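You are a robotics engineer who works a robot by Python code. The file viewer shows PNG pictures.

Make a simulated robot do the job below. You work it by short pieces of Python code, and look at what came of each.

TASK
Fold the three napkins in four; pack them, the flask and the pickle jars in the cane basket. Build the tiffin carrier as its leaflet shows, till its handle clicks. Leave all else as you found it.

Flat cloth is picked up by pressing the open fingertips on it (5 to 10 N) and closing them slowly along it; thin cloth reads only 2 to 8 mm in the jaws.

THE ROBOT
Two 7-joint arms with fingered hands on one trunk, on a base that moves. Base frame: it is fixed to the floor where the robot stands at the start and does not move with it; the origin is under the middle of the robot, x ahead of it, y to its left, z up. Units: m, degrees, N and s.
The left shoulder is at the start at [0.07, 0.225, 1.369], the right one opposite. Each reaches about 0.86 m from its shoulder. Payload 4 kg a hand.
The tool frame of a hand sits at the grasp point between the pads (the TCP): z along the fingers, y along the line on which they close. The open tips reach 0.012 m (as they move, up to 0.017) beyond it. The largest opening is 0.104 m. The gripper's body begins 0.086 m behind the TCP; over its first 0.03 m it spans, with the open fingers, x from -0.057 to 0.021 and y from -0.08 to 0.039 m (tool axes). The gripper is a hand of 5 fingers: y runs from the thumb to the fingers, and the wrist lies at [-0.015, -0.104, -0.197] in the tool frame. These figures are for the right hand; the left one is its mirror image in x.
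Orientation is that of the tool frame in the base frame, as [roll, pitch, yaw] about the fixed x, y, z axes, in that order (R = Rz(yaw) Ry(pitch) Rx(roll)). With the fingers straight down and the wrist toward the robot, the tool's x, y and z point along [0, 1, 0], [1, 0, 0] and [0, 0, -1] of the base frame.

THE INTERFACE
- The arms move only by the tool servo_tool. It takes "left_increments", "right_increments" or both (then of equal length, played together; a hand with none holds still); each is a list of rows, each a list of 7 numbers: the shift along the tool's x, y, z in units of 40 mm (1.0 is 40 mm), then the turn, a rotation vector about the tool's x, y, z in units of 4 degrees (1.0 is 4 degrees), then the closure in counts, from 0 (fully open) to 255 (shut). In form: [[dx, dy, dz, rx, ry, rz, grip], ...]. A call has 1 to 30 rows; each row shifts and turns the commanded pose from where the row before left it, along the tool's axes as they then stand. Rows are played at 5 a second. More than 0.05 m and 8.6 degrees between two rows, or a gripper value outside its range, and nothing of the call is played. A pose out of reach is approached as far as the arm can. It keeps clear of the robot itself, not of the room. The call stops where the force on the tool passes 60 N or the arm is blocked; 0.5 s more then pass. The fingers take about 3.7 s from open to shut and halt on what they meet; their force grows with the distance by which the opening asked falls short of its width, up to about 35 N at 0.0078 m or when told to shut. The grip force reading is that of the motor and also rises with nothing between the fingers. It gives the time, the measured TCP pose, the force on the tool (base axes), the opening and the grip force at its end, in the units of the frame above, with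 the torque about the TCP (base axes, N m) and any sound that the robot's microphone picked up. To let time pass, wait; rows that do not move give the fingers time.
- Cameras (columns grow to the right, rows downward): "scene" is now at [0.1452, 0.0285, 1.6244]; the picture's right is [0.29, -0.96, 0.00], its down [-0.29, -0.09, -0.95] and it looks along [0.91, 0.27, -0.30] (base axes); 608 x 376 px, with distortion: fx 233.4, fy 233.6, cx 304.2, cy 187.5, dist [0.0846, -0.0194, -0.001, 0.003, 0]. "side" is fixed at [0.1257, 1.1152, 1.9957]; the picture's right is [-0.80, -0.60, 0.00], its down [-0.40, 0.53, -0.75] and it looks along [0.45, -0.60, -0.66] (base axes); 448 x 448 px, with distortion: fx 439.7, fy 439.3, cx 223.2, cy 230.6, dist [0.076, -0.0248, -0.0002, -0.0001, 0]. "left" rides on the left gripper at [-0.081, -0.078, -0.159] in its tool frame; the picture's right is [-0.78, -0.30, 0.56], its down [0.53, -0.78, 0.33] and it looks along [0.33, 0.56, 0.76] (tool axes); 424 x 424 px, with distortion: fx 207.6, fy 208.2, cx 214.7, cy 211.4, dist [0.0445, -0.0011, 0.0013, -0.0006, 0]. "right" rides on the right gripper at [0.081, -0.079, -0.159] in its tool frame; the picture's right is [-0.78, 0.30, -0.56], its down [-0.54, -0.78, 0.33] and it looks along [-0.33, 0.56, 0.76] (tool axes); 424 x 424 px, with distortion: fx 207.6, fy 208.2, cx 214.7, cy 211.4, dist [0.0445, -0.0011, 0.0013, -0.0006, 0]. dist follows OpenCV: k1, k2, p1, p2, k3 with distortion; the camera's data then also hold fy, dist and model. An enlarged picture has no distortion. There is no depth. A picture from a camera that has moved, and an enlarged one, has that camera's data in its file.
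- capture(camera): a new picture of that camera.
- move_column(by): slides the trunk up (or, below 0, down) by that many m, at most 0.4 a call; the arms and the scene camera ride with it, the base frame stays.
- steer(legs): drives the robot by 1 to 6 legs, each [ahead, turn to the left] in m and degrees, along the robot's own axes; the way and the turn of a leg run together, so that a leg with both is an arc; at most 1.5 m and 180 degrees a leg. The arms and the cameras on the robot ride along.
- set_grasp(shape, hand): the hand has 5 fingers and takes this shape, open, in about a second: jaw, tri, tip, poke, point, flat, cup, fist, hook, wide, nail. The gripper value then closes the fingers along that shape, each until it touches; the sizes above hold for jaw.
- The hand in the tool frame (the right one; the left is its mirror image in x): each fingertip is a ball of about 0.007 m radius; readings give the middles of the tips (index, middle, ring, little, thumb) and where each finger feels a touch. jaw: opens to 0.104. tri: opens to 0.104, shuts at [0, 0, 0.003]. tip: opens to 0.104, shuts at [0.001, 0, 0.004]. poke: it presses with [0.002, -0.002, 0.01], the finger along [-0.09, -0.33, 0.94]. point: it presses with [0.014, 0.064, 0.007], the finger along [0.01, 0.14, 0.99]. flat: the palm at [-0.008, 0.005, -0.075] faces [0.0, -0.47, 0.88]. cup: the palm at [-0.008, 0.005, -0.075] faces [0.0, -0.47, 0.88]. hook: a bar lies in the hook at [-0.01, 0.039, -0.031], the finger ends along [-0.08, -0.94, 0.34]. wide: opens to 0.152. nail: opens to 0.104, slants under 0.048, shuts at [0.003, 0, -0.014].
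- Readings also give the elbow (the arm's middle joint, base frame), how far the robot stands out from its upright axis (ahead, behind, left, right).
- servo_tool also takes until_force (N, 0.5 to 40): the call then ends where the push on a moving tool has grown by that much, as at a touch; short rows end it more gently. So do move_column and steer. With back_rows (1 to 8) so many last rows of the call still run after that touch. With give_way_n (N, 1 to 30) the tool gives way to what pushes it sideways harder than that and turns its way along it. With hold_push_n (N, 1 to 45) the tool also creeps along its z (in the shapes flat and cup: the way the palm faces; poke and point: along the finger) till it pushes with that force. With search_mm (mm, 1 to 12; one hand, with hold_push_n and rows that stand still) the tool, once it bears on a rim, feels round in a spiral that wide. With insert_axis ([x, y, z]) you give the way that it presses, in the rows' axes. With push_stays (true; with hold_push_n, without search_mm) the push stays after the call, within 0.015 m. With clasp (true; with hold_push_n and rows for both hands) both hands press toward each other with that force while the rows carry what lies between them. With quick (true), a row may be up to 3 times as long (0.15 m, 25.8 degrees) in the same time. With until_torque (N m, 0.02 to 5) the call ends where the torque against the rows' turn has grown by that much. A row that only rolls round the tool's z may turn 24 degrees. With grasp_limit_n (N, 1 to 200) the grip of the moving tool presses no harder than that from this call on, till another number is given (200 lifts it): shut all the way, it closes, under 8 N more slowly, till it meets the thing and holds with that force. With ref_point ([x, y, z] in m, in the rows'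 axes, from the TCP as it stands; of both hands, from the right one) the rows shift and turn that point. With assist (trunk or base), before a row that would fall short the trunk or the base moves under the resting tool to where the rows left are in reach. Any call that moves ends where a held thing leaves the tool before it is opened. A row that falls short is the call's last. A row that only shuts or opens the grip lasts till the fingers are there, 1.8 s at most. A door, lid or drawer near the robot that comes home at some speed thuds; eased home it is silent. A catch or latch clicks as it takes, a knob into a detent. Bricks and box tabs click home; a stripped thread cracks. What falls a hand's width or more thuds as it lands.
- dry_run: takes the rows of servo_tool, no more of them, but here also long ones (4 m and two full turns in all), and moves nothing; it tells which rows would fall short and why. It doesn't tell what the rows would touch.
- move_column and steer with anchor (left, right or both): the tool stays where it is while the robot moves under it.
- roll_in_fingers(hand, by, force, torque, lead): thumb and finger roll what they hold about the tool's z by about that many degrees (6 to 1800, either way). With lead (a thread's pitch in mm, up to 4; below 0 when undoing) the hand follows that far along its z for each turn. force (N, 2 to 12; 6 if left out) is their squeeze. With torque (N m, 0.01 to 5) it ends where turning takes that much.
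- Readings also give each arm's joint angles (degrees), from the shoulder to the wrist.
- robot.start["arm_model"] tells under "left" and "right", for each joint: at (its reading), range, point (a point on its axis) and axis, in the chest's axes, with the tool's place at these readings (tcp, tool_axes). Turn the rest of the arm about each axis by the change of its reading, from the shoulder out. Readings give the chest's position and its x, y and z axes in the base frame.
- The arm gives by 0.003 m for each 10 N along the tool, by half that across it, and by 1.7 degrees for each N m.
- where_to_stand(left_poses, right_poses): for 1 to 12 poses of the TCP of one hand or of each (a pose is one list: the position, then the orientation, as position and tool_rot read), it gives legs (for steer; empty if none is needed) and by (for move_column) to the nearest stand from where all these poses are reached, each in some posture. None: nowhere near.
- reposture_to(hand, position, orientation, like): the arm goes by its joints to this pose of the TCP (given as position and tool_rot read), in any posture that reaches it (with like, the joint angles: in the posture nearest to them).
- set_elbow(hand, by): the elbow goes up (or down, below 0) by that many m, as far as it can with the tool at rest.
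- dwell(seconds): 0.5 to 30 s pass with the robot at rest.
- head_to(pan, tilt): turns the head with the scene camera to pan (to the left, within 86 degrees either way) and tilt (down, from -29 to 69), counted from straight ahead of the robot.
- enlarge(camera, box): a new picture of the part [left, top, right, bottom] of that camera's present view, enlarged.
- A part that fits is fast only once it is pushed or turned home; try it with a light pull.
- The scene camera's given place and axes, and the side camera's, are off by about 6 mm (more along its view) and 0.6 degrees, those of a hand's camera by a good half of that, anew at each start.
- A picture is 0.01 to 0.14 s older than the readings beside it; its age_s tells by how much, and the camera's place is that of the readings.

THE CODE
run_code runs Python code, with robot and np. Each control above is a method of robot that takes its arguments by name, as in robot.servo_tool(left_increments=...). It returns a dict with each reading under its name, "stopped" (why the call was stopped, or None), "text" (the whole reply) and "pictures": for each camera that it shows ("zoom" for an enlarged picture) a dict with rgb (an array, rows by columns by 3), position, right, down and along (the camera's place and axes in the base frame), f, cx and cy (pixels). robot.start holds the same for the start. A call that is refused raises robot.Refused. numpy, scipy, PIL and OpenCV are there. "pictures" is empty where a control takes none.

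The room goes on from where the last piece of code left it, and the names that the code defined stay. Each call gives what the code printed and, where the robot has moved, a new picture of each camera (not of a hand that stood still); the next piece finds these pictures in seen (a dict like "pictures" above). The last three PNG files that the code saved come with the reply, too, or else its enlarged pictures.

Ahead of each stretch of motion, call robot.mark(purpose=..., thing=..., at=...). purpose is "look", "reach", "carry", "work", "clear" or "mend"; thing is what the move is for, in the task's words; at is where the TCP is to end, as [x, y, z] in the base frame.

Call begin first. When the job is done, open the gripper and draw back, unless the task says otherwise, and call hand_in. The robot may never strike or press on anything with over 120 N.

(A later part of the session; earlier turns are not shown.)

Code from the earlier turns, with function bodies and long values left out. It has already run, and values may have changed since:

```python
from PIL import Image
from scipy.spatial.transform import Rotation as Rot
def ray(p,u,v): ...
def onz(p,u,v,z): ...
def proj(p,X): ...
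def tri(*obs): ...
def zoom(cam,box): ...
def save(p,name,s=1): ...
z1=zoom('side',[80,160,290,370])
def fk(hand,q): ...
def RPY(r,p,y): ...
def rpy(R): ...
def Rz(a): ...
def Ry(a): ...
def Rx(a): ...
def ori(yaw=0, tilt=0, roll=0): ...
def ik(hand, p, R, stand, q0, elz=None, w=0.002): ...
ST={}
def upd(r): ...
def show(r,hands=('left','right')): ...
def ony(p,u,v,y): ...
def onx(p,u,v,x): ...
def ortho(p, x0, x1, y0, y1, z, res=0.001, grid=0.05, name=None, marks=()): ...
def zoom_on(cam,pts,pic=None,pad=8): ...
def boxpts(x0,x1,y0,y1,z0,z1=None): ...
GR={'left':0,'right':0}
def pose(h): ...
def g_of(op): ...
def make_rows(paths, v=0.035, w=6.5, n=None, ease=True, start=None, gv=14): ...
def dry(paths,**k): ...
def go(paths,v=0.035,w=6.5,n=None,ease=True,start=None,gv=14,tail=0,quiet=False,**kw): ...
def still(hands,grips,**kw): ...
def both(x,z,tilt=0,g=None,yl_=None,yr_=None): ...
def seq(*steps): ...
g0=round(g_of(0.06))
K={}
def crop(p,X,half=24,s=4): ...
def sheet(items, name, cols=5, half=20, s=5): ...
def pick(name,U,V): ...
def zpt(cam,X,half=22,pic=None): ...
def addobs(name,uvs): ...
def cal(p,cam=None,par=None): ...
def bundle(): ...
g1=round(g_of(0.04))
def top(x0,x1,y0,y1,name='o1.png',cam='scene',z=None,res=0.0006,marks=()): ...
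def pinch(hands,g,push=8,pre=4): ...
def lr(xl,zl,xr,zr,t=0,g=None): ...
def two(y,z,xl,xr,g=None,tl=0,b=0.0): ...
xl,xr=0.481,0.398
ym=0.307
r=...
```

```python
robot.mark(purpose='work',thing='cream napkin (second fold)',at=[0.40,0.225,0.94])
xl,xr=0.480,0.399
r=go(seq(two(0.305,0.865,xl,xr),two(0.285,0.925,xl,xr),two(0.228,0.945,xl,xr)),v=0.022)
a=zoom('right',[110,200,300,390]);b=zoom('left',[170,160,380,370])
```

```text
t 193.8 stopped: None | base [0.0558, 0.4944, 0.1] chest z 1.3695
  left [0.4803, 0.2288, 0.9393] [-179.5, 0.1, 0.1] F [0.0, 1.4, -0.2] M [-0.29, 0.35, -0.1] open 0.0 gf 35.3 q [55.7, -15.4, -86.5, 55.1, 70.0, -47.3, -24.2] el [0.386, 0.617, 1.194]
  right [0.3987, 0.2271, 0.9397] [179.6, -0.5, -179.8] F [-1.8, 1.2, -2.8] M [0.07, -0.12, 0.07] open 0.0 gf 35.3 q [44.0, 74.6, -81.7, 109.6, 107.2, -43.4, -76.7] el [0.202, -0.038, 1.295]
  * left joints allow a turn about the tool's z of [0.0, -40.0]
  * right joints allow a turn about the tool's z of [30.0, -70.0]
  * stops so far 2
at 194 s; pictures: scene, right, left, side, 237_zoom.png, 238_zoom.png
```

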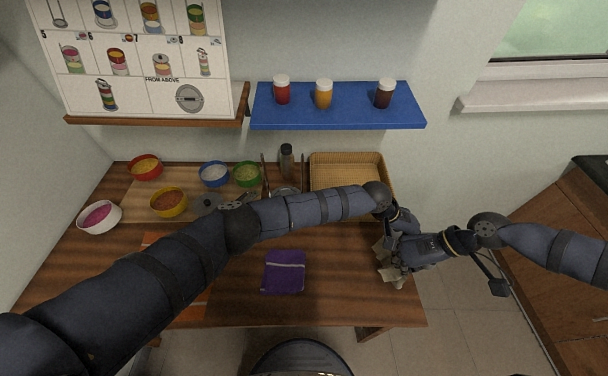

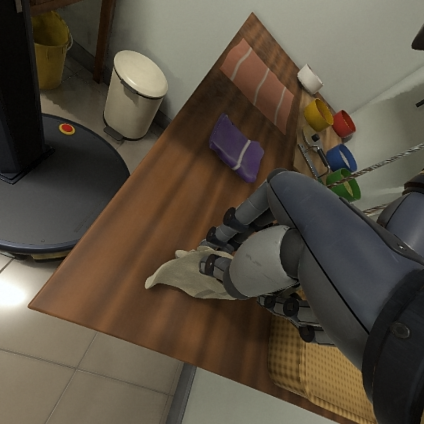

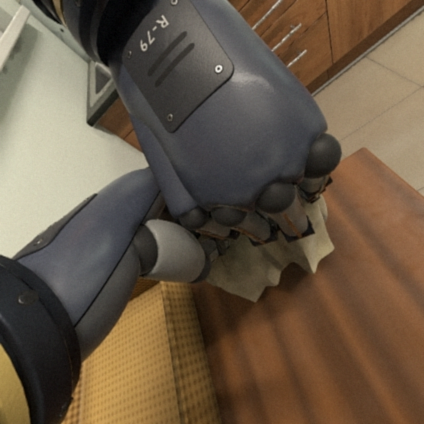

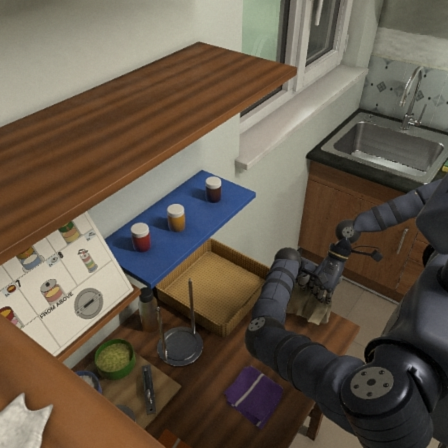

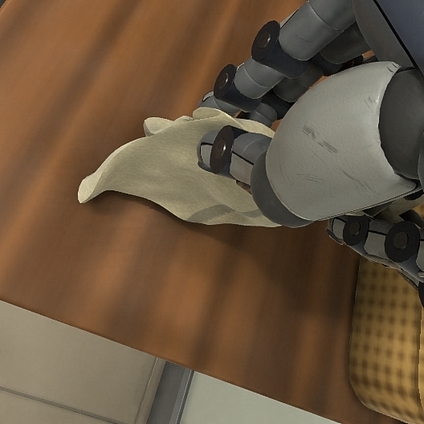

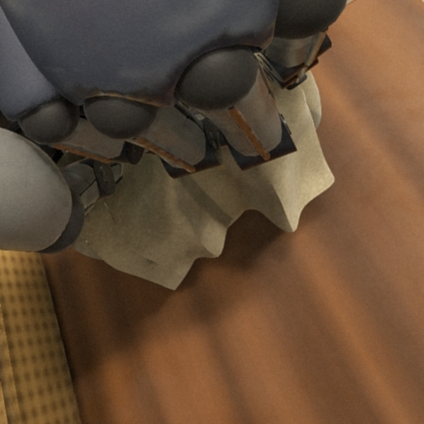

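```python
b_=cal(b,'left');a_=cal(a,'right')
c=cal(zoom('scene',[350,222,450,300]),'scene');d=cal(zoom('side',[275,265,355,345]),'side')
for uv in [(178,289),(220,254),(294,231),(333,181)]: print(onz(b_,*uv,0.83))
print(onz(a_,80,202,0.83),onz(a_,190,222,0.83))
```

```text
[0.5063 0.2649 0.83  ]
[0.4732 0.2572 0.83  ]
[0.4296 0.2627 0.83  ]
[0.3982 0.2481 0.83  ]
[0.3875 0.1941 0.83  ] [0.4529 0.2098 0.83  ]
at 195 s; pictures: 240_zoom.png, 241_zoom.png
```

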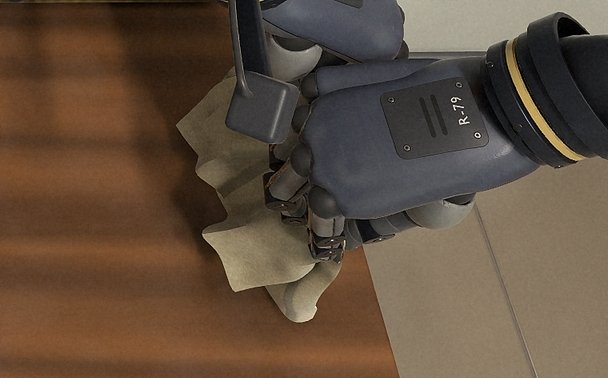

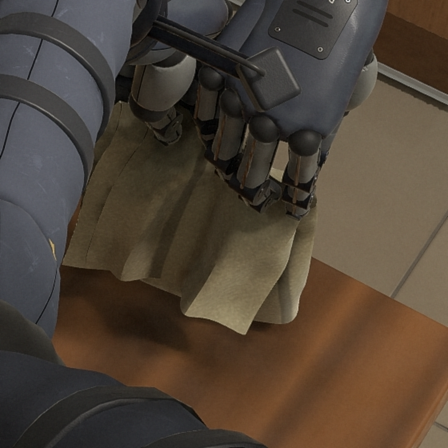

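```python
robot.mark(purpose='work',thing='cream napkin (lay the second fold down)',at=[0.40,0.412,0.822])
r=go(seq(two(0.248,0.908,xl,xr,None,-2),two(0.30,0.892,xl,xr,None,-6),two(0.352,0.86,xl,xr,None,-11),two(0.39,0.833,xl,xr,None,-15),two(0.412,0.821,xl,xr,None,-17)),v=0.02)
robot.mark(purpose='clear',thing='cream napkin',at=[0.40,0.42,0.93])
r=go({'left':[two(0.417,0.827,xl,xr,g1,-15)['left'],two(0.435,0.885,xl+0.004,xr,g1,-8)['left'],([0.47,0.60,0.94],ori(-60),g0)],
      'right':[two(0.417,0.827,xl,xr,g1,-15)['right'],two(0.415,0.885,xl,xr-0.004,g1,-8)['right'],([0.40,0.43,0.94],ori(65),g0)]},v=0.028)
p=top(0.31,0.58,0.20,0.55)
b=zoom('side',[230,290,350,410]);save(b,'b.png')
```

```text
t 197.8 stopped: None | base [0.0558, 0.4944, 0.1] chest z 1.369
  left [0.4811, 0.4116, 0.8204] [163.0, -0.1, -0.1] F [-0.8, -2.9, 0.2] M [0.1, -0.18, 0.11] open 0.0 gf 35.1 q [34.5, 14.6, -73.8, 65.9, 97.4, -35.1, -75.5] el [0.316, 0.789, 1.105]
  right [0.4006, 0.4127, 0.8206] [-163.1, 0.2, 179.9] F [0.9, 0.9, -0.2] M [-0.19, 0.14, 0.08] open 0.0 gf 34.2 q [43.7, 34.9, -93.3, 98.6, 52.5, -49.8, -20.0] el [0.32, 0.102, 1.164]
  * left joints allow a turn about the tool's z of [80.0, -10.0]
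  * right joints allow a turn about the tool's z of [160.0, -70.0]
  * stops so far 2
t 201.9 stopped: None | base [0.0558, 0.4944, 0.1] chest z 1.3694
  left [0.4701, 0.6009, 0.9394] [179.9, -0.1, 29.9] F [0.2, -1.3, 1.2] M [0.24, 0.05, 0.02] open 0.0596 gf 0.1 q [40.9, 49.8, -75.8, 113.9, 48.8, -43.3, 4.9] el [0.281, 0.964, 1.201]
  right [0.3993, 0.4299, 0.9397] [-179.7, -0.1, 155.0] F [1.9, 0.7, -0.6] M [-0.1, 0.36, 0.08] open 0.0581 gf 0.2 q [36.4, 48.5, -78.5, 123.1, 38.4, -47.8, 11.1] el [0.268, 0.04, 1.184]
  * left joints allow a turn about the tool's z of [200.0, -130.0]
  * right joints allow a turn about the tool's z of [130.0, -240.0]
  * stops so far 2
at 202 s; pictures: scene, right, left, side, o1.png, b.png
```

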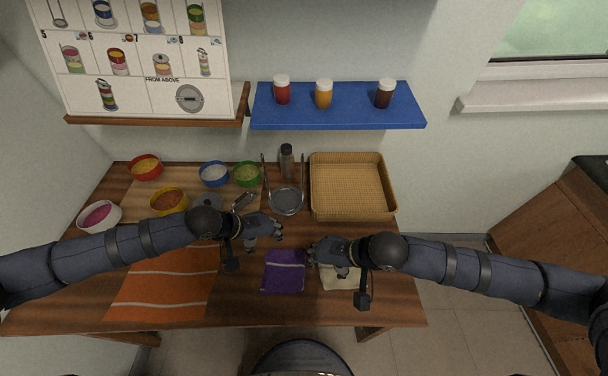

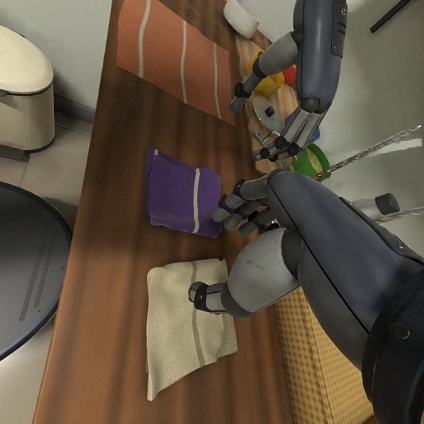

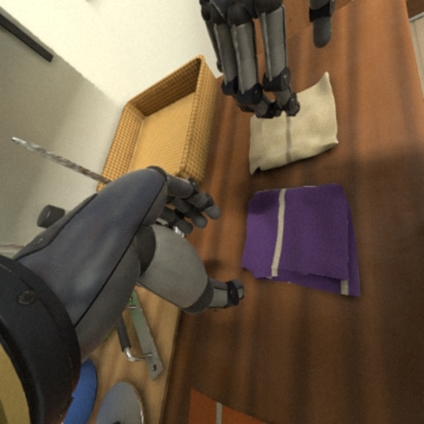

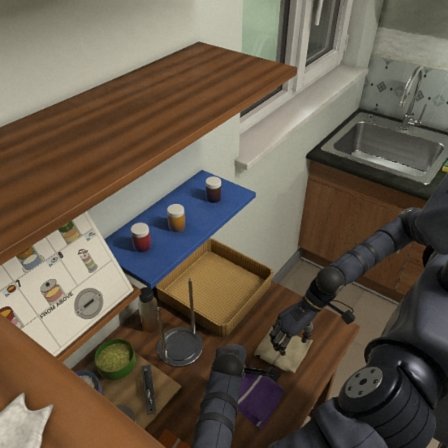

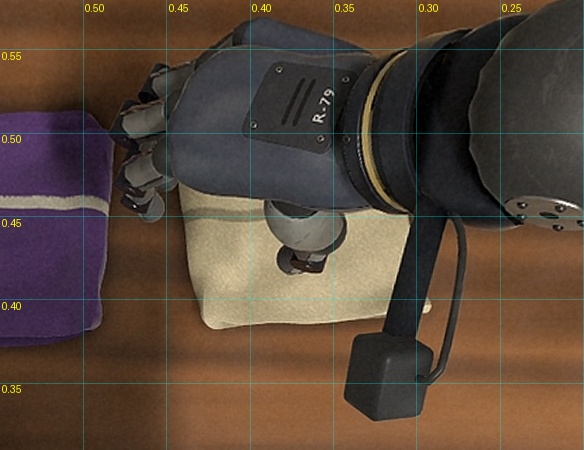

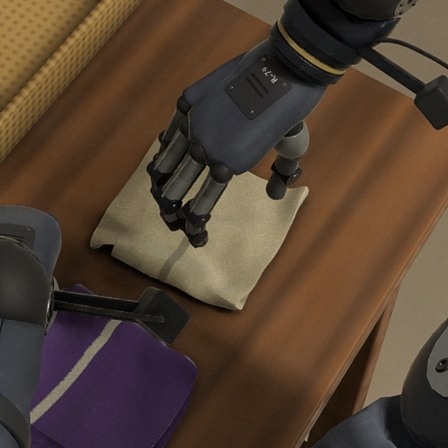

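```python
robot.mark(purpose='reach',thing='orange napkin',at=[0.44,0.83,0.94])
r=show(robot.steer(legs=[[0,24],[0.085,5]]))
p=top(0.28,0.62,0.72,1.10,cam='left',name='o2.png',res=0.0007)
p=top(0.28,0.62,0.25,1.10,res=0.001)
print(ST['chest position'])
```

```text
t 204.8 stopped: None | base [0.1349, 0.5384, 29.1] chest z 1.3694
  left [0.4442, 0.8295, 0.9392] [179.9, -0.1, 59.3] F [1.8, 0.3, 0.3] M [0.0, 0.43, -0.19] open 0.0596 gf 0.0 q [41.0, 49.7, -75.8, 113.8, 48.9, -43.4, 4.8] el [0.101, 1.053, 1.2]
  right [0.4673, 0.6465, 0.9399] [-179.8, 0.1, -175.5] F [-0.9, 1.9, -1.0] M [-0.1, -0.03, 0.08] open 0.0582 gf 0.1 q [36.4, 48.6, -78.4, 123.1, 38.2, -47.7, 11.0] el [0.543, 0.242, 1.184]
  * stops so far 2
[0.134, 0.5385, 1.3694]
at 205 s; pictures: scene, right, left, side, o2.png, o1.png
```

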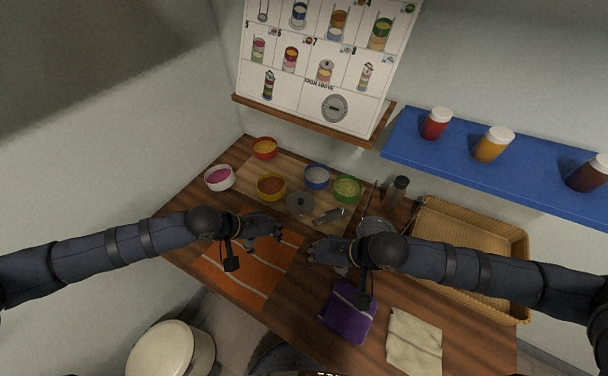

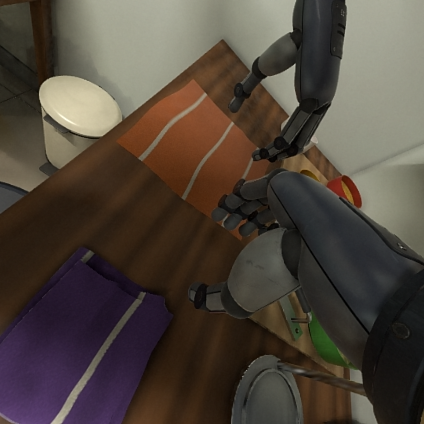

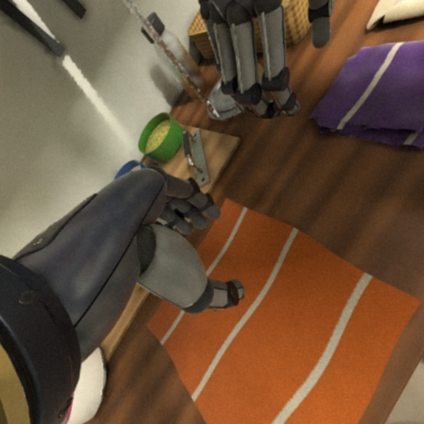

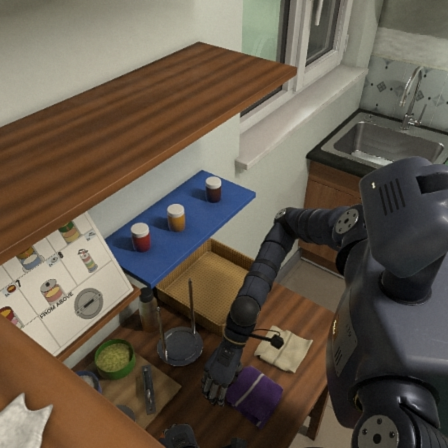

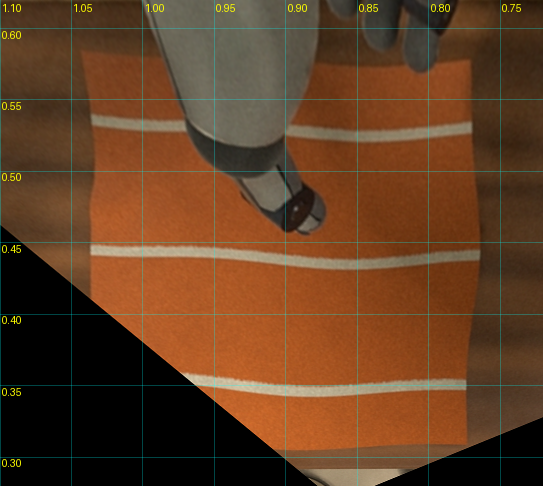

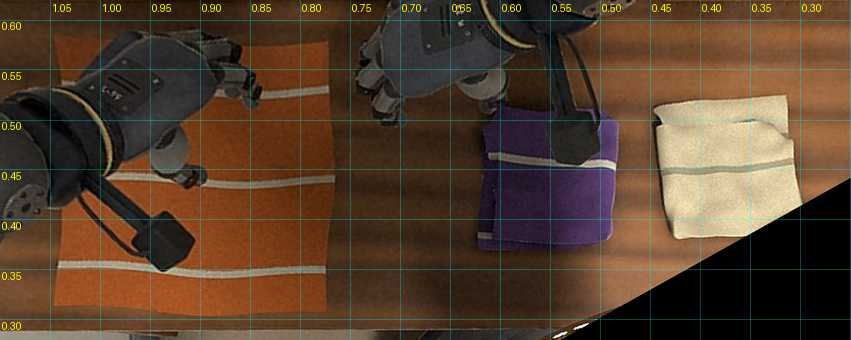

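```python
g7=round(g_of(0.05))
yl,yr=1.014,0.785
pth={'left':[([0.445,0.985,0.89],ori(-8),g7),([0.445,yl,0.845],ori(0,0.5),g7),([0.445,yl,0.817],ori(0,0.5),g7)],
     'right':[([0.445,0.765,0.89],ori(20),g7),([0.441,yr,0.845],ori(0,0.8),g7),([0.441,yr,0.817],ori(0,0.8),g7)]}
dry(pth)
rows,end=make_rows(pth,v=0.047,w=8.2)
def longdry(paths):
    # one long row per waypoint
    R={}
    for h,wp in paths.items():
        p,Rm=pose(h);L=[]
        for a in wp:
            q=np.array(a[0],float);R2=a[1]
            L.append([*map(float,Rm.T@(q-p)/0.04),*map(float,np.degrees(Rot.from_matrix(Rm.T@R2).as_rotvec())/4),float(GR[h])]);p,Rm=q,R2
        R[h+'_increments']=L
    r=robot.dry_run(**R);print([l for l in r['text'].split('\n') if 'fingertips' not in l]);return r
ext=seq(both(0.47,0.935,3),both(0.57,0.95,10),both(0.48,0.862,17),both(0.40,0.823,22),both(0.40,0.875,14))
r=longdry({h:pth[h]+ext[h] for h in pth})
```

```text
18 rows: every row is in reach
left fingertips at the last pose, as now bent (base frame): [[0.482, 1.008, 0.814], [0.482, 1.025, 0.814], [0.483, 1.042, 0.817], [0.484, 1.057, 0.83], [0.407, 1.014, 0.814]]
right fingertips at the last pose, as now bent (base frame): [[0.478, 0.791, 0.814], [0.478, 0.774, 0.814], [0.479, 0.757, 0.818], [0.48, 0.742, 0.83], [0.403, 0.785, 0.814]]
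["right hand would fall short: row 7, 8 (row 7: the arm would meet the robot's body; short by 0.034 m and 2.0 degrees; the last pose is in reach with the trunk moved by -0.25 m; with assist the robot looks for a place from which the rows are in reach)"]
at 205 s; pictures: scene, side
```

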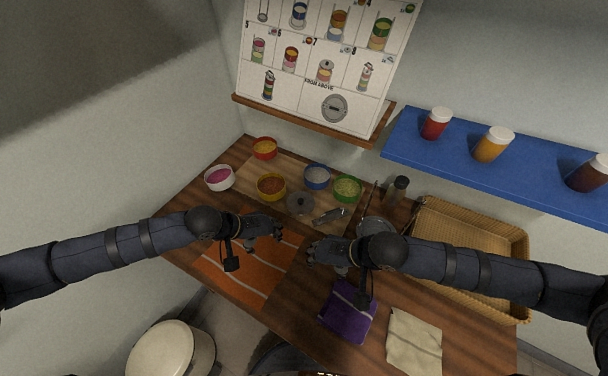

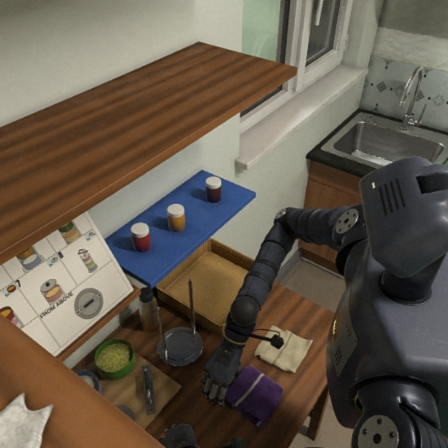

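```python
def pair(c,z,psi,t=0,g=None,half=0.1155):
    d=np.array([-np.sin(np.radians(psi)),np.cos(np.radians(psi))]);c=np.array(c)
    return {'left':([*(c+half*d),z],ori(psi,t),g),'right':([*(c-half*d),z],ori(psi,t),g)}
def two2(c,s,z,psi,g=None,tl=0,sep=0.083,b=0,far='left'):
    # c: middle between the two pinches; s: shift along the strip (left +)
    a=np.radians(psi);n=np.array([np.cos(a),np.sin(a)]);d=np.array([-np.sin(a),np.cos(a)]);c=np.array(c)+s*d;k=1 if far=='left' else -1
    return {'left':([*(c+k*sep/2*n),z],Rz(psi)@Rx(tl)@ori(-90,b),g),'right':([*(c-k*sep/2*n),z],Rz(psi)@Rx(tl)@ori(90,b),g)}
for psi in (12,20):
    n=np.array([np.cos(np.radians(psi)),np.sin(np.radians(psi))]);c0=np.array([0.555,0.905])
    ext=seq(pair([0.47,0.90],0.935,psi/3,3),pair(c0,0.95,psi,8),pair(c0-0.09*n,0.862,psi,15),pair(c0-0.165*n,0.823,psi,20),pair(c0-0.168*n,0.875,psi,12))
    c=c0-0.115*n
    e2=seq(two2(c,0,0.86,psi),two2(c,0,0.812,psi),two2(c,0.085,0.945,psi),two2(c,-0.09,0.821,psi,None,18))
    r=longdry({h:pth[h]+ext[h]+e2[h] for h in pth})
```

```text
['every row is in reach']
['every row is in reach']
at 205 s; pictures: scene, side
```

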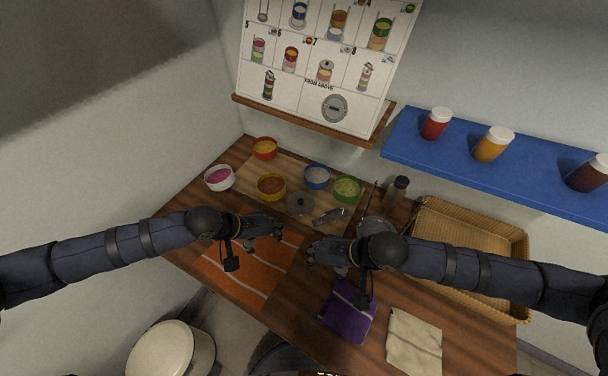

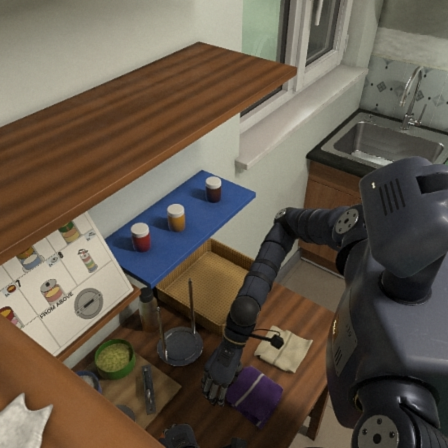

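```python
robot.mark(purpose='reach',thing='orange napkin',at=[0.445,1.014,0.815])
r=go(pth,quiet=True)
robot.mark(purpose='work',thing='orange napkin (pinch the centre line)',at=[0.445,1.014,0.812])
if not r['stopped']: r=pinch(('left','right'),g7,push=10)
p=top(0.28,0.62,0.72,1.10,cam='left',name='o2.png',res=0.0007)
p=top(0.28,0.62,0.72,1.10,cam='right',name='o1.png',res=0.0007)
```

```text
touch [([0.445, 1.0135, 0.8119], [-0.5, 0.2, 11.4]), ([0.4395, 0.7855, 0.8122], [-0.7, 1.8, 11.3])]
t 213.7 stopped: None | base [0.1346, 0.5383, 29.1] chest z 1.3693
  left [0.4443, 1.013, 0.8106] [179.3, 0.3, 90.2] F [-1.9, -1.7, 10.7] M [-0.14, 0.17, 0.09] open 0.0 gf 34.9 q [31.1, 48.7, -69.7, 80.3, 47.9, -21.9, 11.4] el [0.078, 1.036, 1.174]
  right [0.4384, 0.7867, 0.8106] [179.3, -0.6, 90.1] F [-2.0, 1.8, 9.9] M [-0.01, -0.01, 0.05] open 0.0 gf 35.0 q [19.1, -4.1, -73.7, 73.5, -19.7, -90.4, 102.5] el [0.382, 0.469, 1.061]
  * left_mean force [-1.6, -1.79, 9.76]
  * right_mean force [-1.82, 1.89, 7.33]
  * left joints allow a turn about the tool's z of [0.0, -190.0]
  * right joints allow a turn about the tool's z of [0.0, -120.0]
  * stops so far 2
[[[-0.0056, -0.001, 0.003], [0.0115, -0.0067, 0.0007], [0.0268, -0.0012, 0.0002], [0.0419, 0.0017, -0.0119], [0.0003, -0.0123, 0.0009]], [[0.0058, -0.0016, 0.0023], [-0.011, -0.0024, 0.0016], [-0.028, -0.0003, 0.001], [-0.0432, 0.0021, -0.0126], [0.0003, -0.0135, 0.001]]]
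at 214 s; pictures: scene, right, left, side, o2.png, o1.png
```

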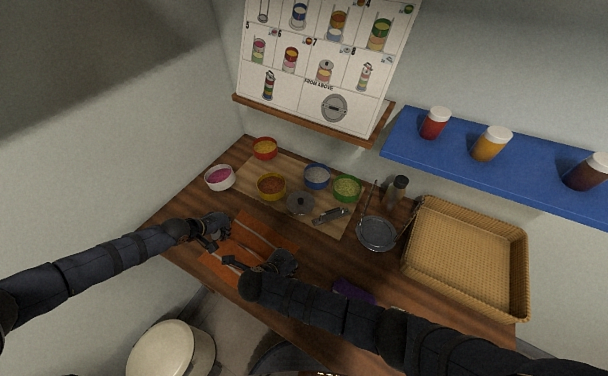

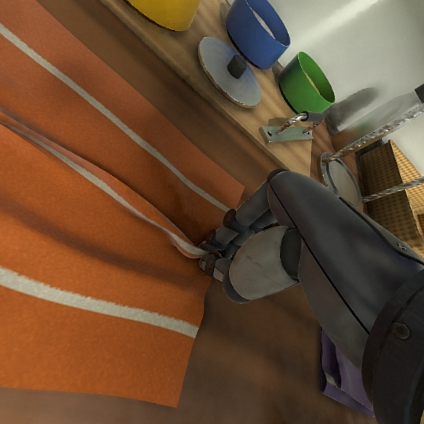

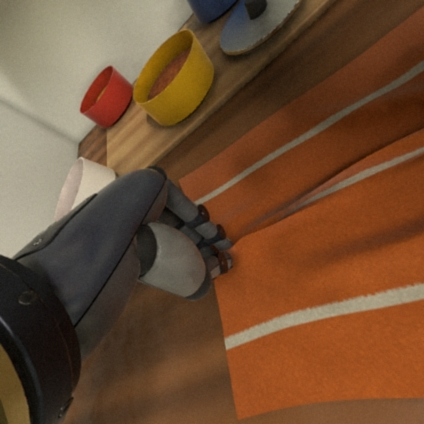

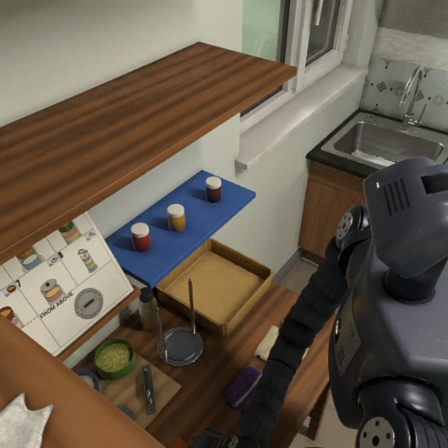

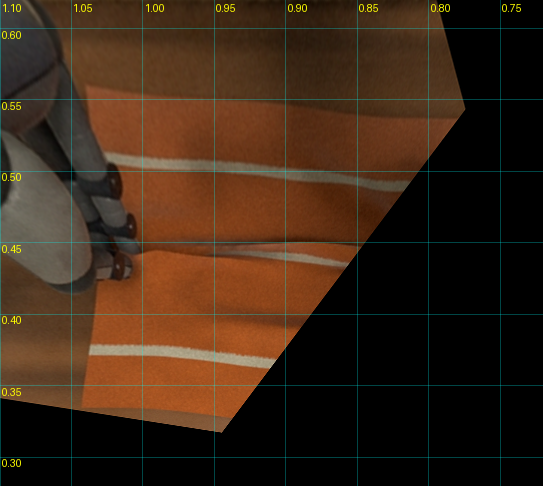

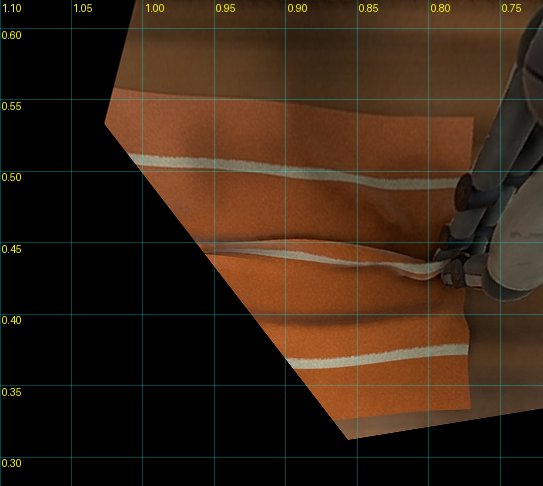

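```python
psi=15;n=np.array([np.cos(np.radians(psi)),np.sin(np.radians(psi))]);c0=np.array([0.558,0.905]);hf=0.1145
robot.mark(purpose='work',thing='orange napkin (first fold)',at=[0.43,0.755,0.823])
r=go(seq(pair([0.442,0.90],0.865,0.5,0,None,0.1135),pair([0.465,0.90],0.938,4,3,None,hf),pair([0.52,0.903],0.956,11,6,None,hf),pair(c0,0.952,psi,8,None,hf)),v=0.024,quiet=True)
a=zoom('left',[180,110,424,354]);b=zoom('right',[0,110,250,360])
```

```text
at 217 s; pictures: scene, right, left, side, 269_zoom.png, 270_zoom.png
```

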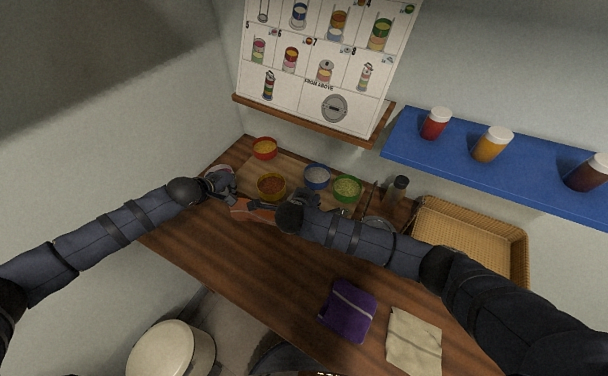

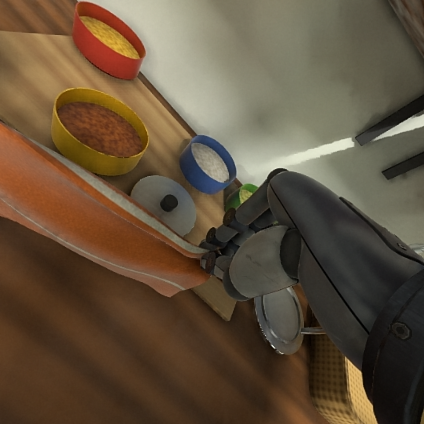

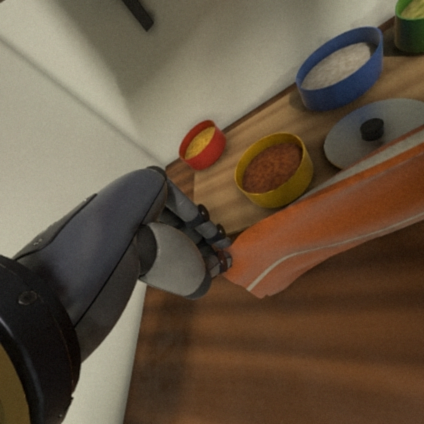

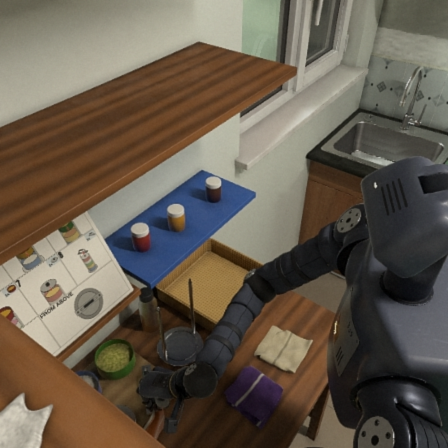

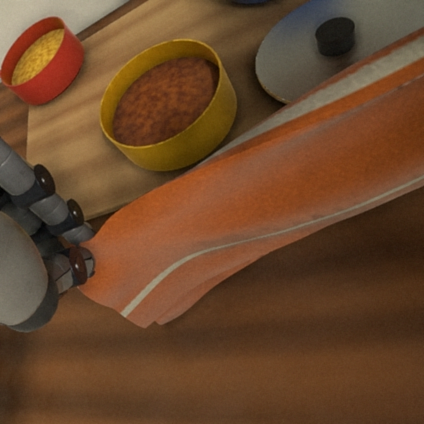

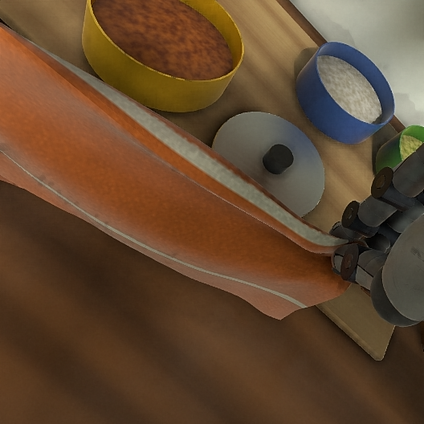

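```python
robot.mark(purpose='work',thing='orange napkin (lay the first fold down)',at=[0.425,0.75,0.823])
r=go(seq(pair(c0-0.02*n,0.92,psi,10,None,hf),pair(c0-0.062*n,0.897,psi,13,None,hf),pair(c0-0.112*n,0.861,psi,17,None,hf),pair(c0-0.147*n,0.835,psi,20,None,hf),pair(c0-0.168*n,0.822,psi,22,None,hf)),v=0.02)
robot.mark(purpose='clear',thing='orange napkin',at=[0.44,0.75,0.915])
A=pair(c0-0.173*n,0.828,psi,20,g1,hf);B=pair(c0-0.170*n,0.875,psi,12,g1,hf+0.003)
r=go({'left':[A['left'],B['left'],([0.42,0.995,0.918],ori(psi-42),g0)],'right':[A['right'],B['right'],([0.435,0.745,0.918],ori(psi+42),g0)]},v=0.025)
p=top(0.30,0.60,0.68,1.06,cam='left',name='o2.png',res=0.0006)
p=top(0.30,0.60,0.68,1.06,cam='right',name='o1.png',res=0.0006)
```

```text
t 219.8 stopped: None | base [0.1346, 0.5383, 29.1] chest z 1.3692
  left [0.3661, 0.9718, 0.8219] [157.9, 0.0, 105.3] F [0.0, 0.5, 1.4] M [-0.06, 0.2, -0.24] open 0.0 gf 35.1 q [-19.1, 38.5, -22.4, 97.2, -29.4, -10.7, 62.0] el [-0.073, 0.909, 1.115]
  right [0.4244, 0.7507, 0.8229] [158.1, -0.4, 105.1] F [1.3, 0.1, -0.6] M [0.17, 0.02, 0.26] open 0.0 gf 34.9 q [20.1, 3.9, -94.8, 81.1, -36.1, -94.7, 109.4] el [0.404, 0.429, 1.058]
  * left joints allow a turn about the tool's z of [280.0, -70.0]
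  * right joints allow a turn about the tool's z of [30.0, -130.0]
  * stops so far 2
t 223.9 stopped: None | base [0.1346, 0.5382, 29.1] chest z 1.3693
  left [0.4209, 0.9955, 0.9182] [179.9, -0.1, 62.7] F [0.8, 0.8, 0.2] M [-0.16, 0.0, -0.1] open 0.0599 gf 0.1 q [56.4, 62.4, -92.3, 96.0, 92.4, -26.5, -34.9] el [0.069, 1.085, 1.274]
  right [0.4352, 0.7461, 0.9177] [-179.8, 0.1, 147.2] F [-2.5, 0.9, -1.4] M [0.0, -0.21, -0.07] open 0.0595 gf 0.0 q [38.2, 23.5, -88.6, 113.7, 5.6, -74.2, 65.7] el [0.528, 0.372, 1.126]
  * left joints allow a turn about the tool's z of [160.0, 0.0]
  * right joints allow a turn about the tool's z of [70.0, -70.0]
  * stops so far 2
at 224 s; pictures: scene, right, left, side, o2.png, o1.png
```

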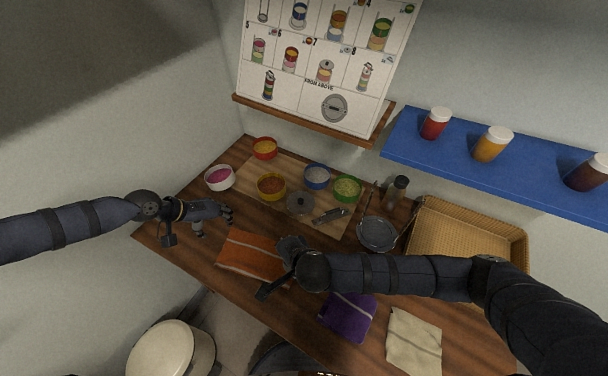

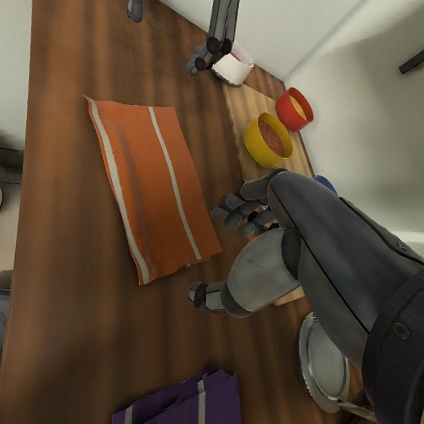

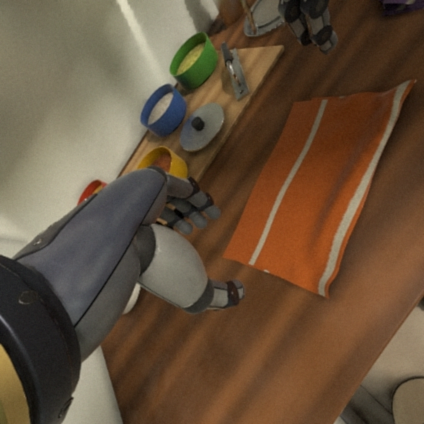

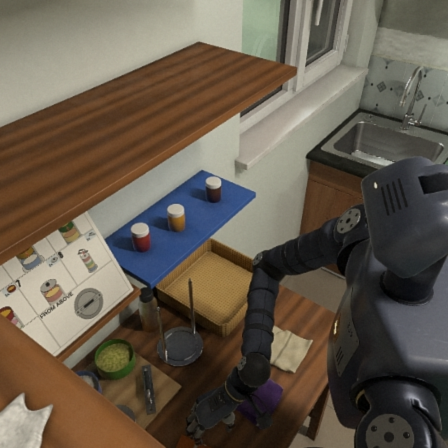

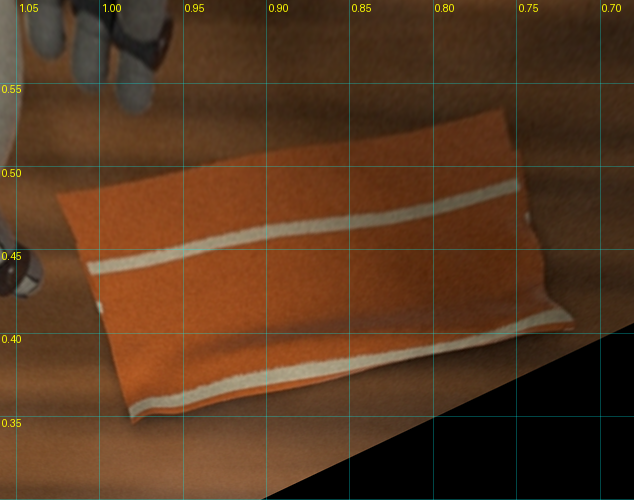

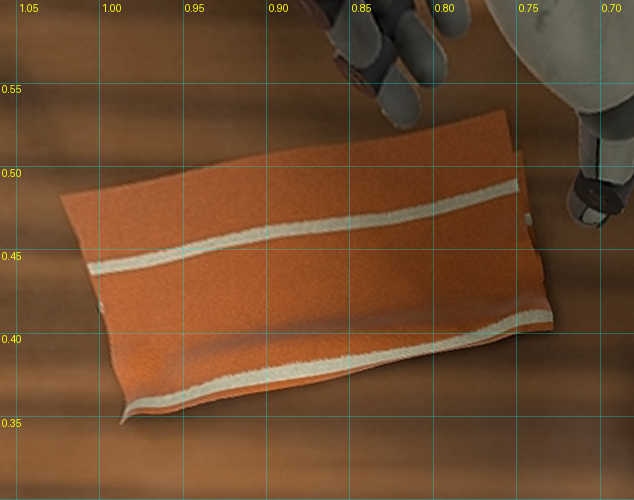

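```python
psi=12.5;c=[0.429,0.869]
robot.mark(purpose='reach',thing='orange napkin (middle of the strip)',at=[0.389,0.86,0.815])
A=two2(c,0,0.845,psi,g0,0,b=0.6);B=two2(c,0,0.818,psi,g0,0,b=0.6)
pth={'left':[([0.458,0.915,0.885],ori(psi-80),g0),A['left'],B['left']],'right':[([0.40,0.825,0.885],ori(psi+80),g0),A['right'],B['right']]}
e2=seq(two2(c,0.02,0.925,psi),two2(c,0.08,0.945,psi),two2(c,-0.02,0.89,psi,None,8),two2(c,-0.105,0.821,psi,None,17))
r=longdry({h:pth[h]+e2[h] for h in pth})
if 'every row' in r['text']:
    r=go(pth,quiet=True)
    robot.mark(purpose='work',thing='orange napkin (pinch for the second fold)',at=[0.389,0.86,0.812])
    if not r['stopped']: r=pinch(('left','right'),g0,push=10)
    p=top(0.30,0.60,0.68,1.06)
```

```text
['every row is in reach']
touch [([0.4698, 0.8775, 0.8123], [-1.0, 0.7, 6.4]), ([0.3886, 0.8612, 0.812], [-0.1, 1.8, 9.1])]
t 232.0 stopped: None | base [0.1346, 0.5382, 29.1] chest z 1.3701
  left [0.4709, 0.8765, 0.8133] [179.3, -0.1, 12.7] F [-0.8, 0.3, 9.5] M [-0.11, -0.03, 0.05] open 0.0 gf 35.1 q [48.9, 30.7, -87.1, 63.0, 110.1, -52.5, -94.9] el [0.203, 1.01, 1.178]
  right [0.388, 0.8609, 0.8121] [179.2, 0.4, -167.7] F [-3.9, -2.0, 10.2] M [0.02, -0.6, -0.17] open 0.0 gf 35.8 q [49.2, 2.8, -105.6, 72.0, 38.4, -28.4, 20.9] el [0.518, 0.5, 1.15]
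  * left_mean force [-1.35, 1.02, 9.08]
  * right_mean force [-2.8, -2.34, 10.9]
  * left joints allow a turn about the tool's z of [110.0, -30.0]
  * right joints allow a turn about the tool's z of [60.0, -10.0]
  * stops so far 2
[[[-0.0053, 0.0066, 0.0038], [0.0096, 0.0035, 0.0051], [0.0273, -0.0001, 0.0002], [0.0413, 0.0018, -0.013], [-0.0002, -0.0102, 0.0029]], [[0.0061, -0.0029, 0.0019], [-0.0118, -0.0015, 0.0023], [-0.0282, 0.0016, 0.0008], [-0.0421, 0.0019, -0.0124], [-0.0006, -0.0169, 0.0024]]]
at 232 s; pictures: scene, right, left, side, o1.png
```

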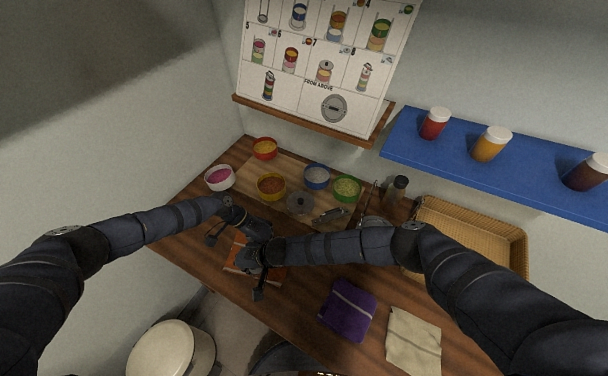

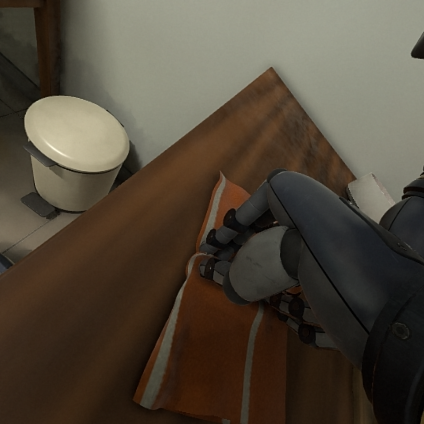

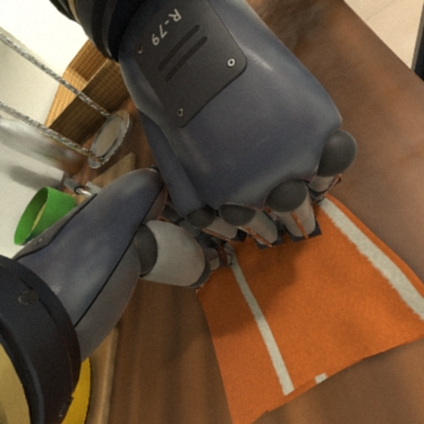

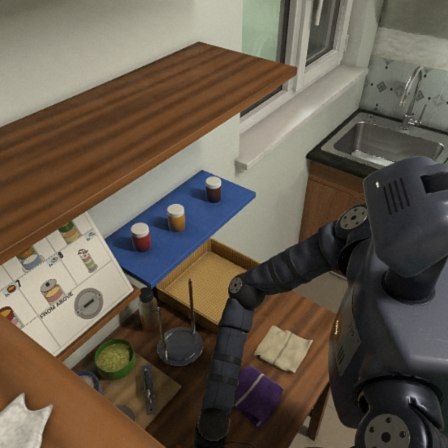

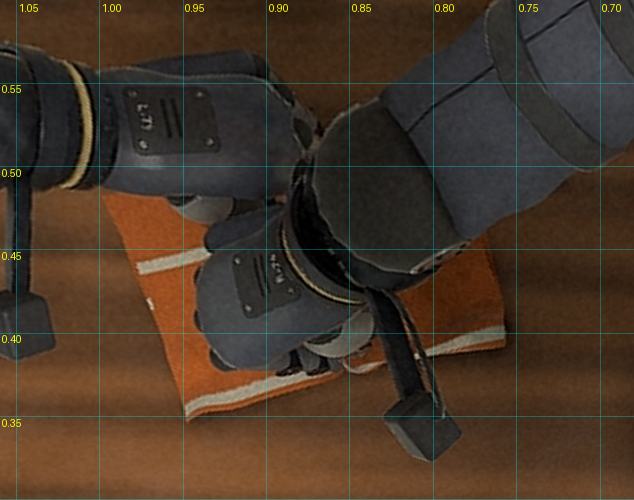

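```python
robot.mark(purpose='work',thing='orange napkin (second fold)',at=[0.41,0.76,0.822])
sp=0.082;c=[0.4295,0.8687]
T=lambda s,z,tl=0,g=None,sep=sp: two2(c,s,z,psi,g,tl,sep)
r=go(seq(T(0.002,0.865),T(0.022,0.925),T(0.075,0.945)),v=0.024,quiet=True)
if not r['stopped']:
    r=go(seq(T(0.055,0.910,2),T(0.008,0.892,6),T(-0.043,0.86,11),T(-0.08,0.833,15),T(-0.102,0.821,17)),v=0.02)
if not r['stopped']:
    robot.mark(purpose='clear',thing='orange napkin',at=[0.42,0.66,0.93])
    A=T(-0.107,0.827,15,g1);B=T(-0.107,0.885,8,g1,0.09)
    r=go({'left':[A['left'],B['left'],([0.46,0.93,0.965],ori(-25),g0)],'right':[A['right'],B['right'],([0.44,0.64,0.93],ori(95),g0)]},v=0.028)
p=top(0.30,0.60,0.62,0.98)
```

```text
t 238.7 stopped: None | base [0.1346, 0.5383, 29.1] chest z 1.3697
  left [0.4918, 0.7781, 0.8205] [-163.0, -0.1, 12.6] F [0.0, 1.2, 0.7] M [-0.16, 0.05, -0.03] open 0.0 gf 35.1 q [56.5, 18.7, -101.4, 75.3, 78.7, -48.3, -49.5] el [0.271, 0.974, 1.191]
  right [0.4124, 0.7603, 0.8212] [163.5, 0.1, -167.4] F [-1.5, 0.1, 0.0] M [0.15, 0.0, -0.16] open 0.0 gf 35.4 q [35.7, 27.9, -94.0, 90.2, 25.1, -12.1, 14.1] el [0.524, 0.343, 1.124]
  * left joints allow a turn about the tool's z of [80.0, -90.0]
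  * right joints allow a turn about the tool's z of [70.0, -70.0]
  * stops so far 2
t 243.2 stopped: None | base [0.1346, 0.5383, 29.1] chest z 1.3692
  left [0.46, 0.9302, 0.965] [-179.9, 0.1, 65.2] F [0.0, -1.6, 1.1] M [0.2, 0.0, 0.12] open 0.0608 gf 0.1 q [59.0, 57.8, -88.8, 106.2, 68.5, -34.2, -3.3] el [0.097, 1.084, 1.27]
  right [0.4397, 0.6397, 0.9298] [179.4, 0.0, -174.8] F [-0.9, 3.1, -0.8] M [-0.39, 0.19, 0.04] open 0.0595 gf 0.2 q [43.5, 49.0, -92.1, 125.0, 29.0, -43.0, 22.8] el [0.559, 0.249, 1.201]
  * left joints allow a turn about the tool's z of [170.0, -160.0]
  * right joints allow a turn about the tool's z of [130.0, -250.0]
  * stops so far 2
at 243 s; pictures: scene, right, left, side, o1.png
```

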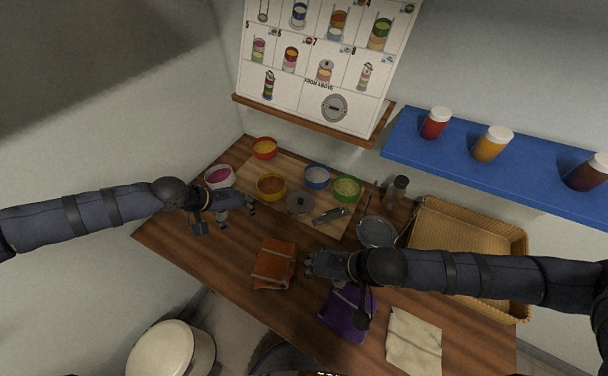

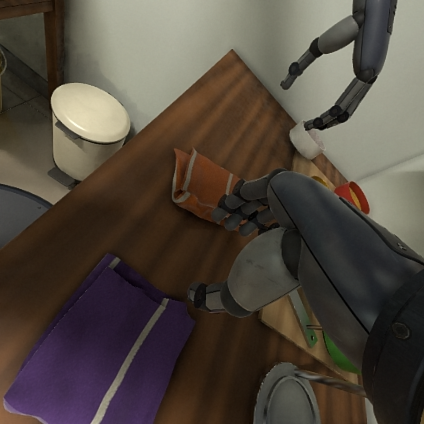

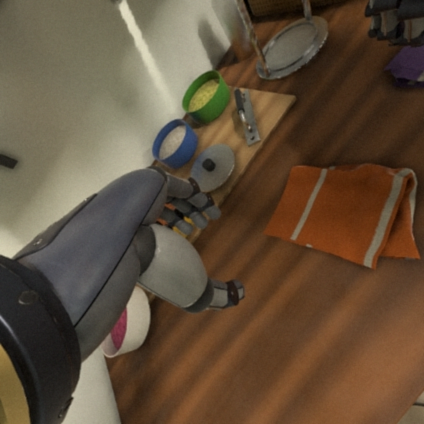

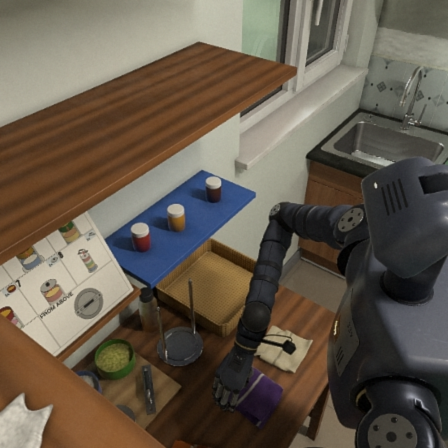

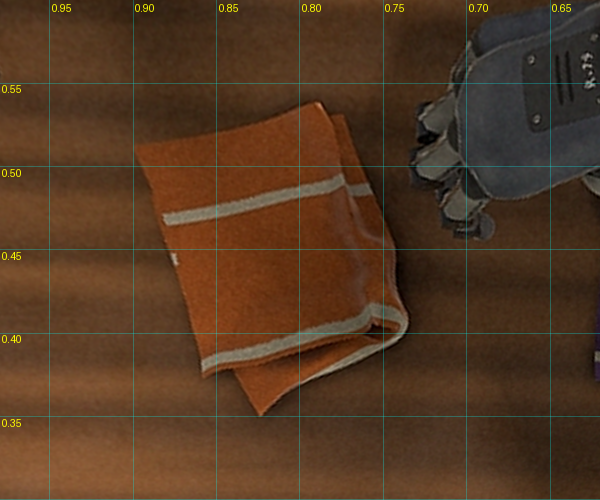

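```python
a=zoom('left',[255,145,424,290]);save(a,'a.png',1.3)
b=zoom('right',[160,135,260,235]);save(b,'b.png',1.3)
c_=zoom('scene',[238,225,318,300]);save(c_,'c.png',1)
```

```text
at 243 s; pictures: a.png, b.png, c.png
```

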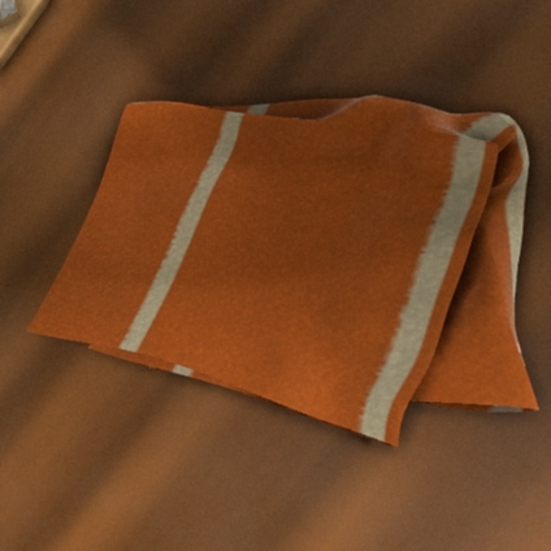

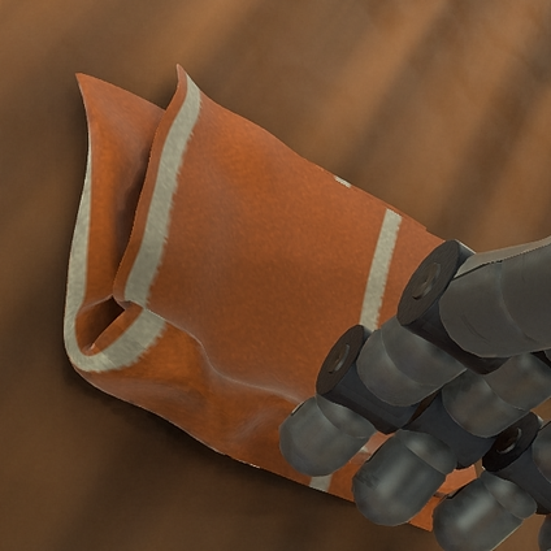

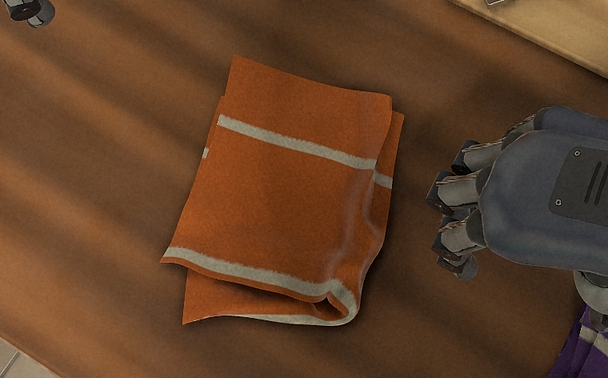

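```python
sb=cal(K['s_basket'],'scene');sd=cal(z1,'side')
def stack(ims,name):
    H=max(i.shape[0] for i in ims);Image.fromarray(np.hstack([np.pad(i,((0,H-i.shape[0]),(0,4),(0,0))) for i in ims])).save(name)
def orth2(ps,x0,x1,y0,y1,z,res,name,marks=()):
    L=[]
    for p in ps: ortho(p,x0,x1,y0,y1,z,res=res,name='_t.png',marks=marks);L.append(np.array(Image.open('_t.png')))
    stack(L,name)
orth2([sb,sd],0.58,0.95,0.12,0.50,0.868,0.0008,'o1.png')
orth2([sb,sd],0.58,0.95,0.12,0.50,0.806,0.0008,'o2.png')
sj=cal(K['s_jars'],'scene');sj2=cal(zoom('scene',[410,90,608,212]),'scene');save(sj2,'c.png')
for nme,u1,u2 in (('red',(118,113),(127,148)),('yellow',(257,127),(203,107)),('brown',(457,130),(284,47))):
    print(nme,tri((sj,*u1),(sd,*u2)))
print('flask',tri((sj,134,333),(sd,139,284)))
```

```text
red (array([0.8221, 0.5526, 1.2379]), [0.0019, 0.0019])
yellow (array([0.8016, 0.4355, 1.2371]), [0.0021, 0.0021])
brown (array([0.7987, 0.2682, 1.2375]), [0.0015, 0.0015])
flask (array([0.8452, 0.5538, 0.9688]), [0.0016, 0.0016])
at 243 s; pictures: _t.png, o2.png, c.png
```

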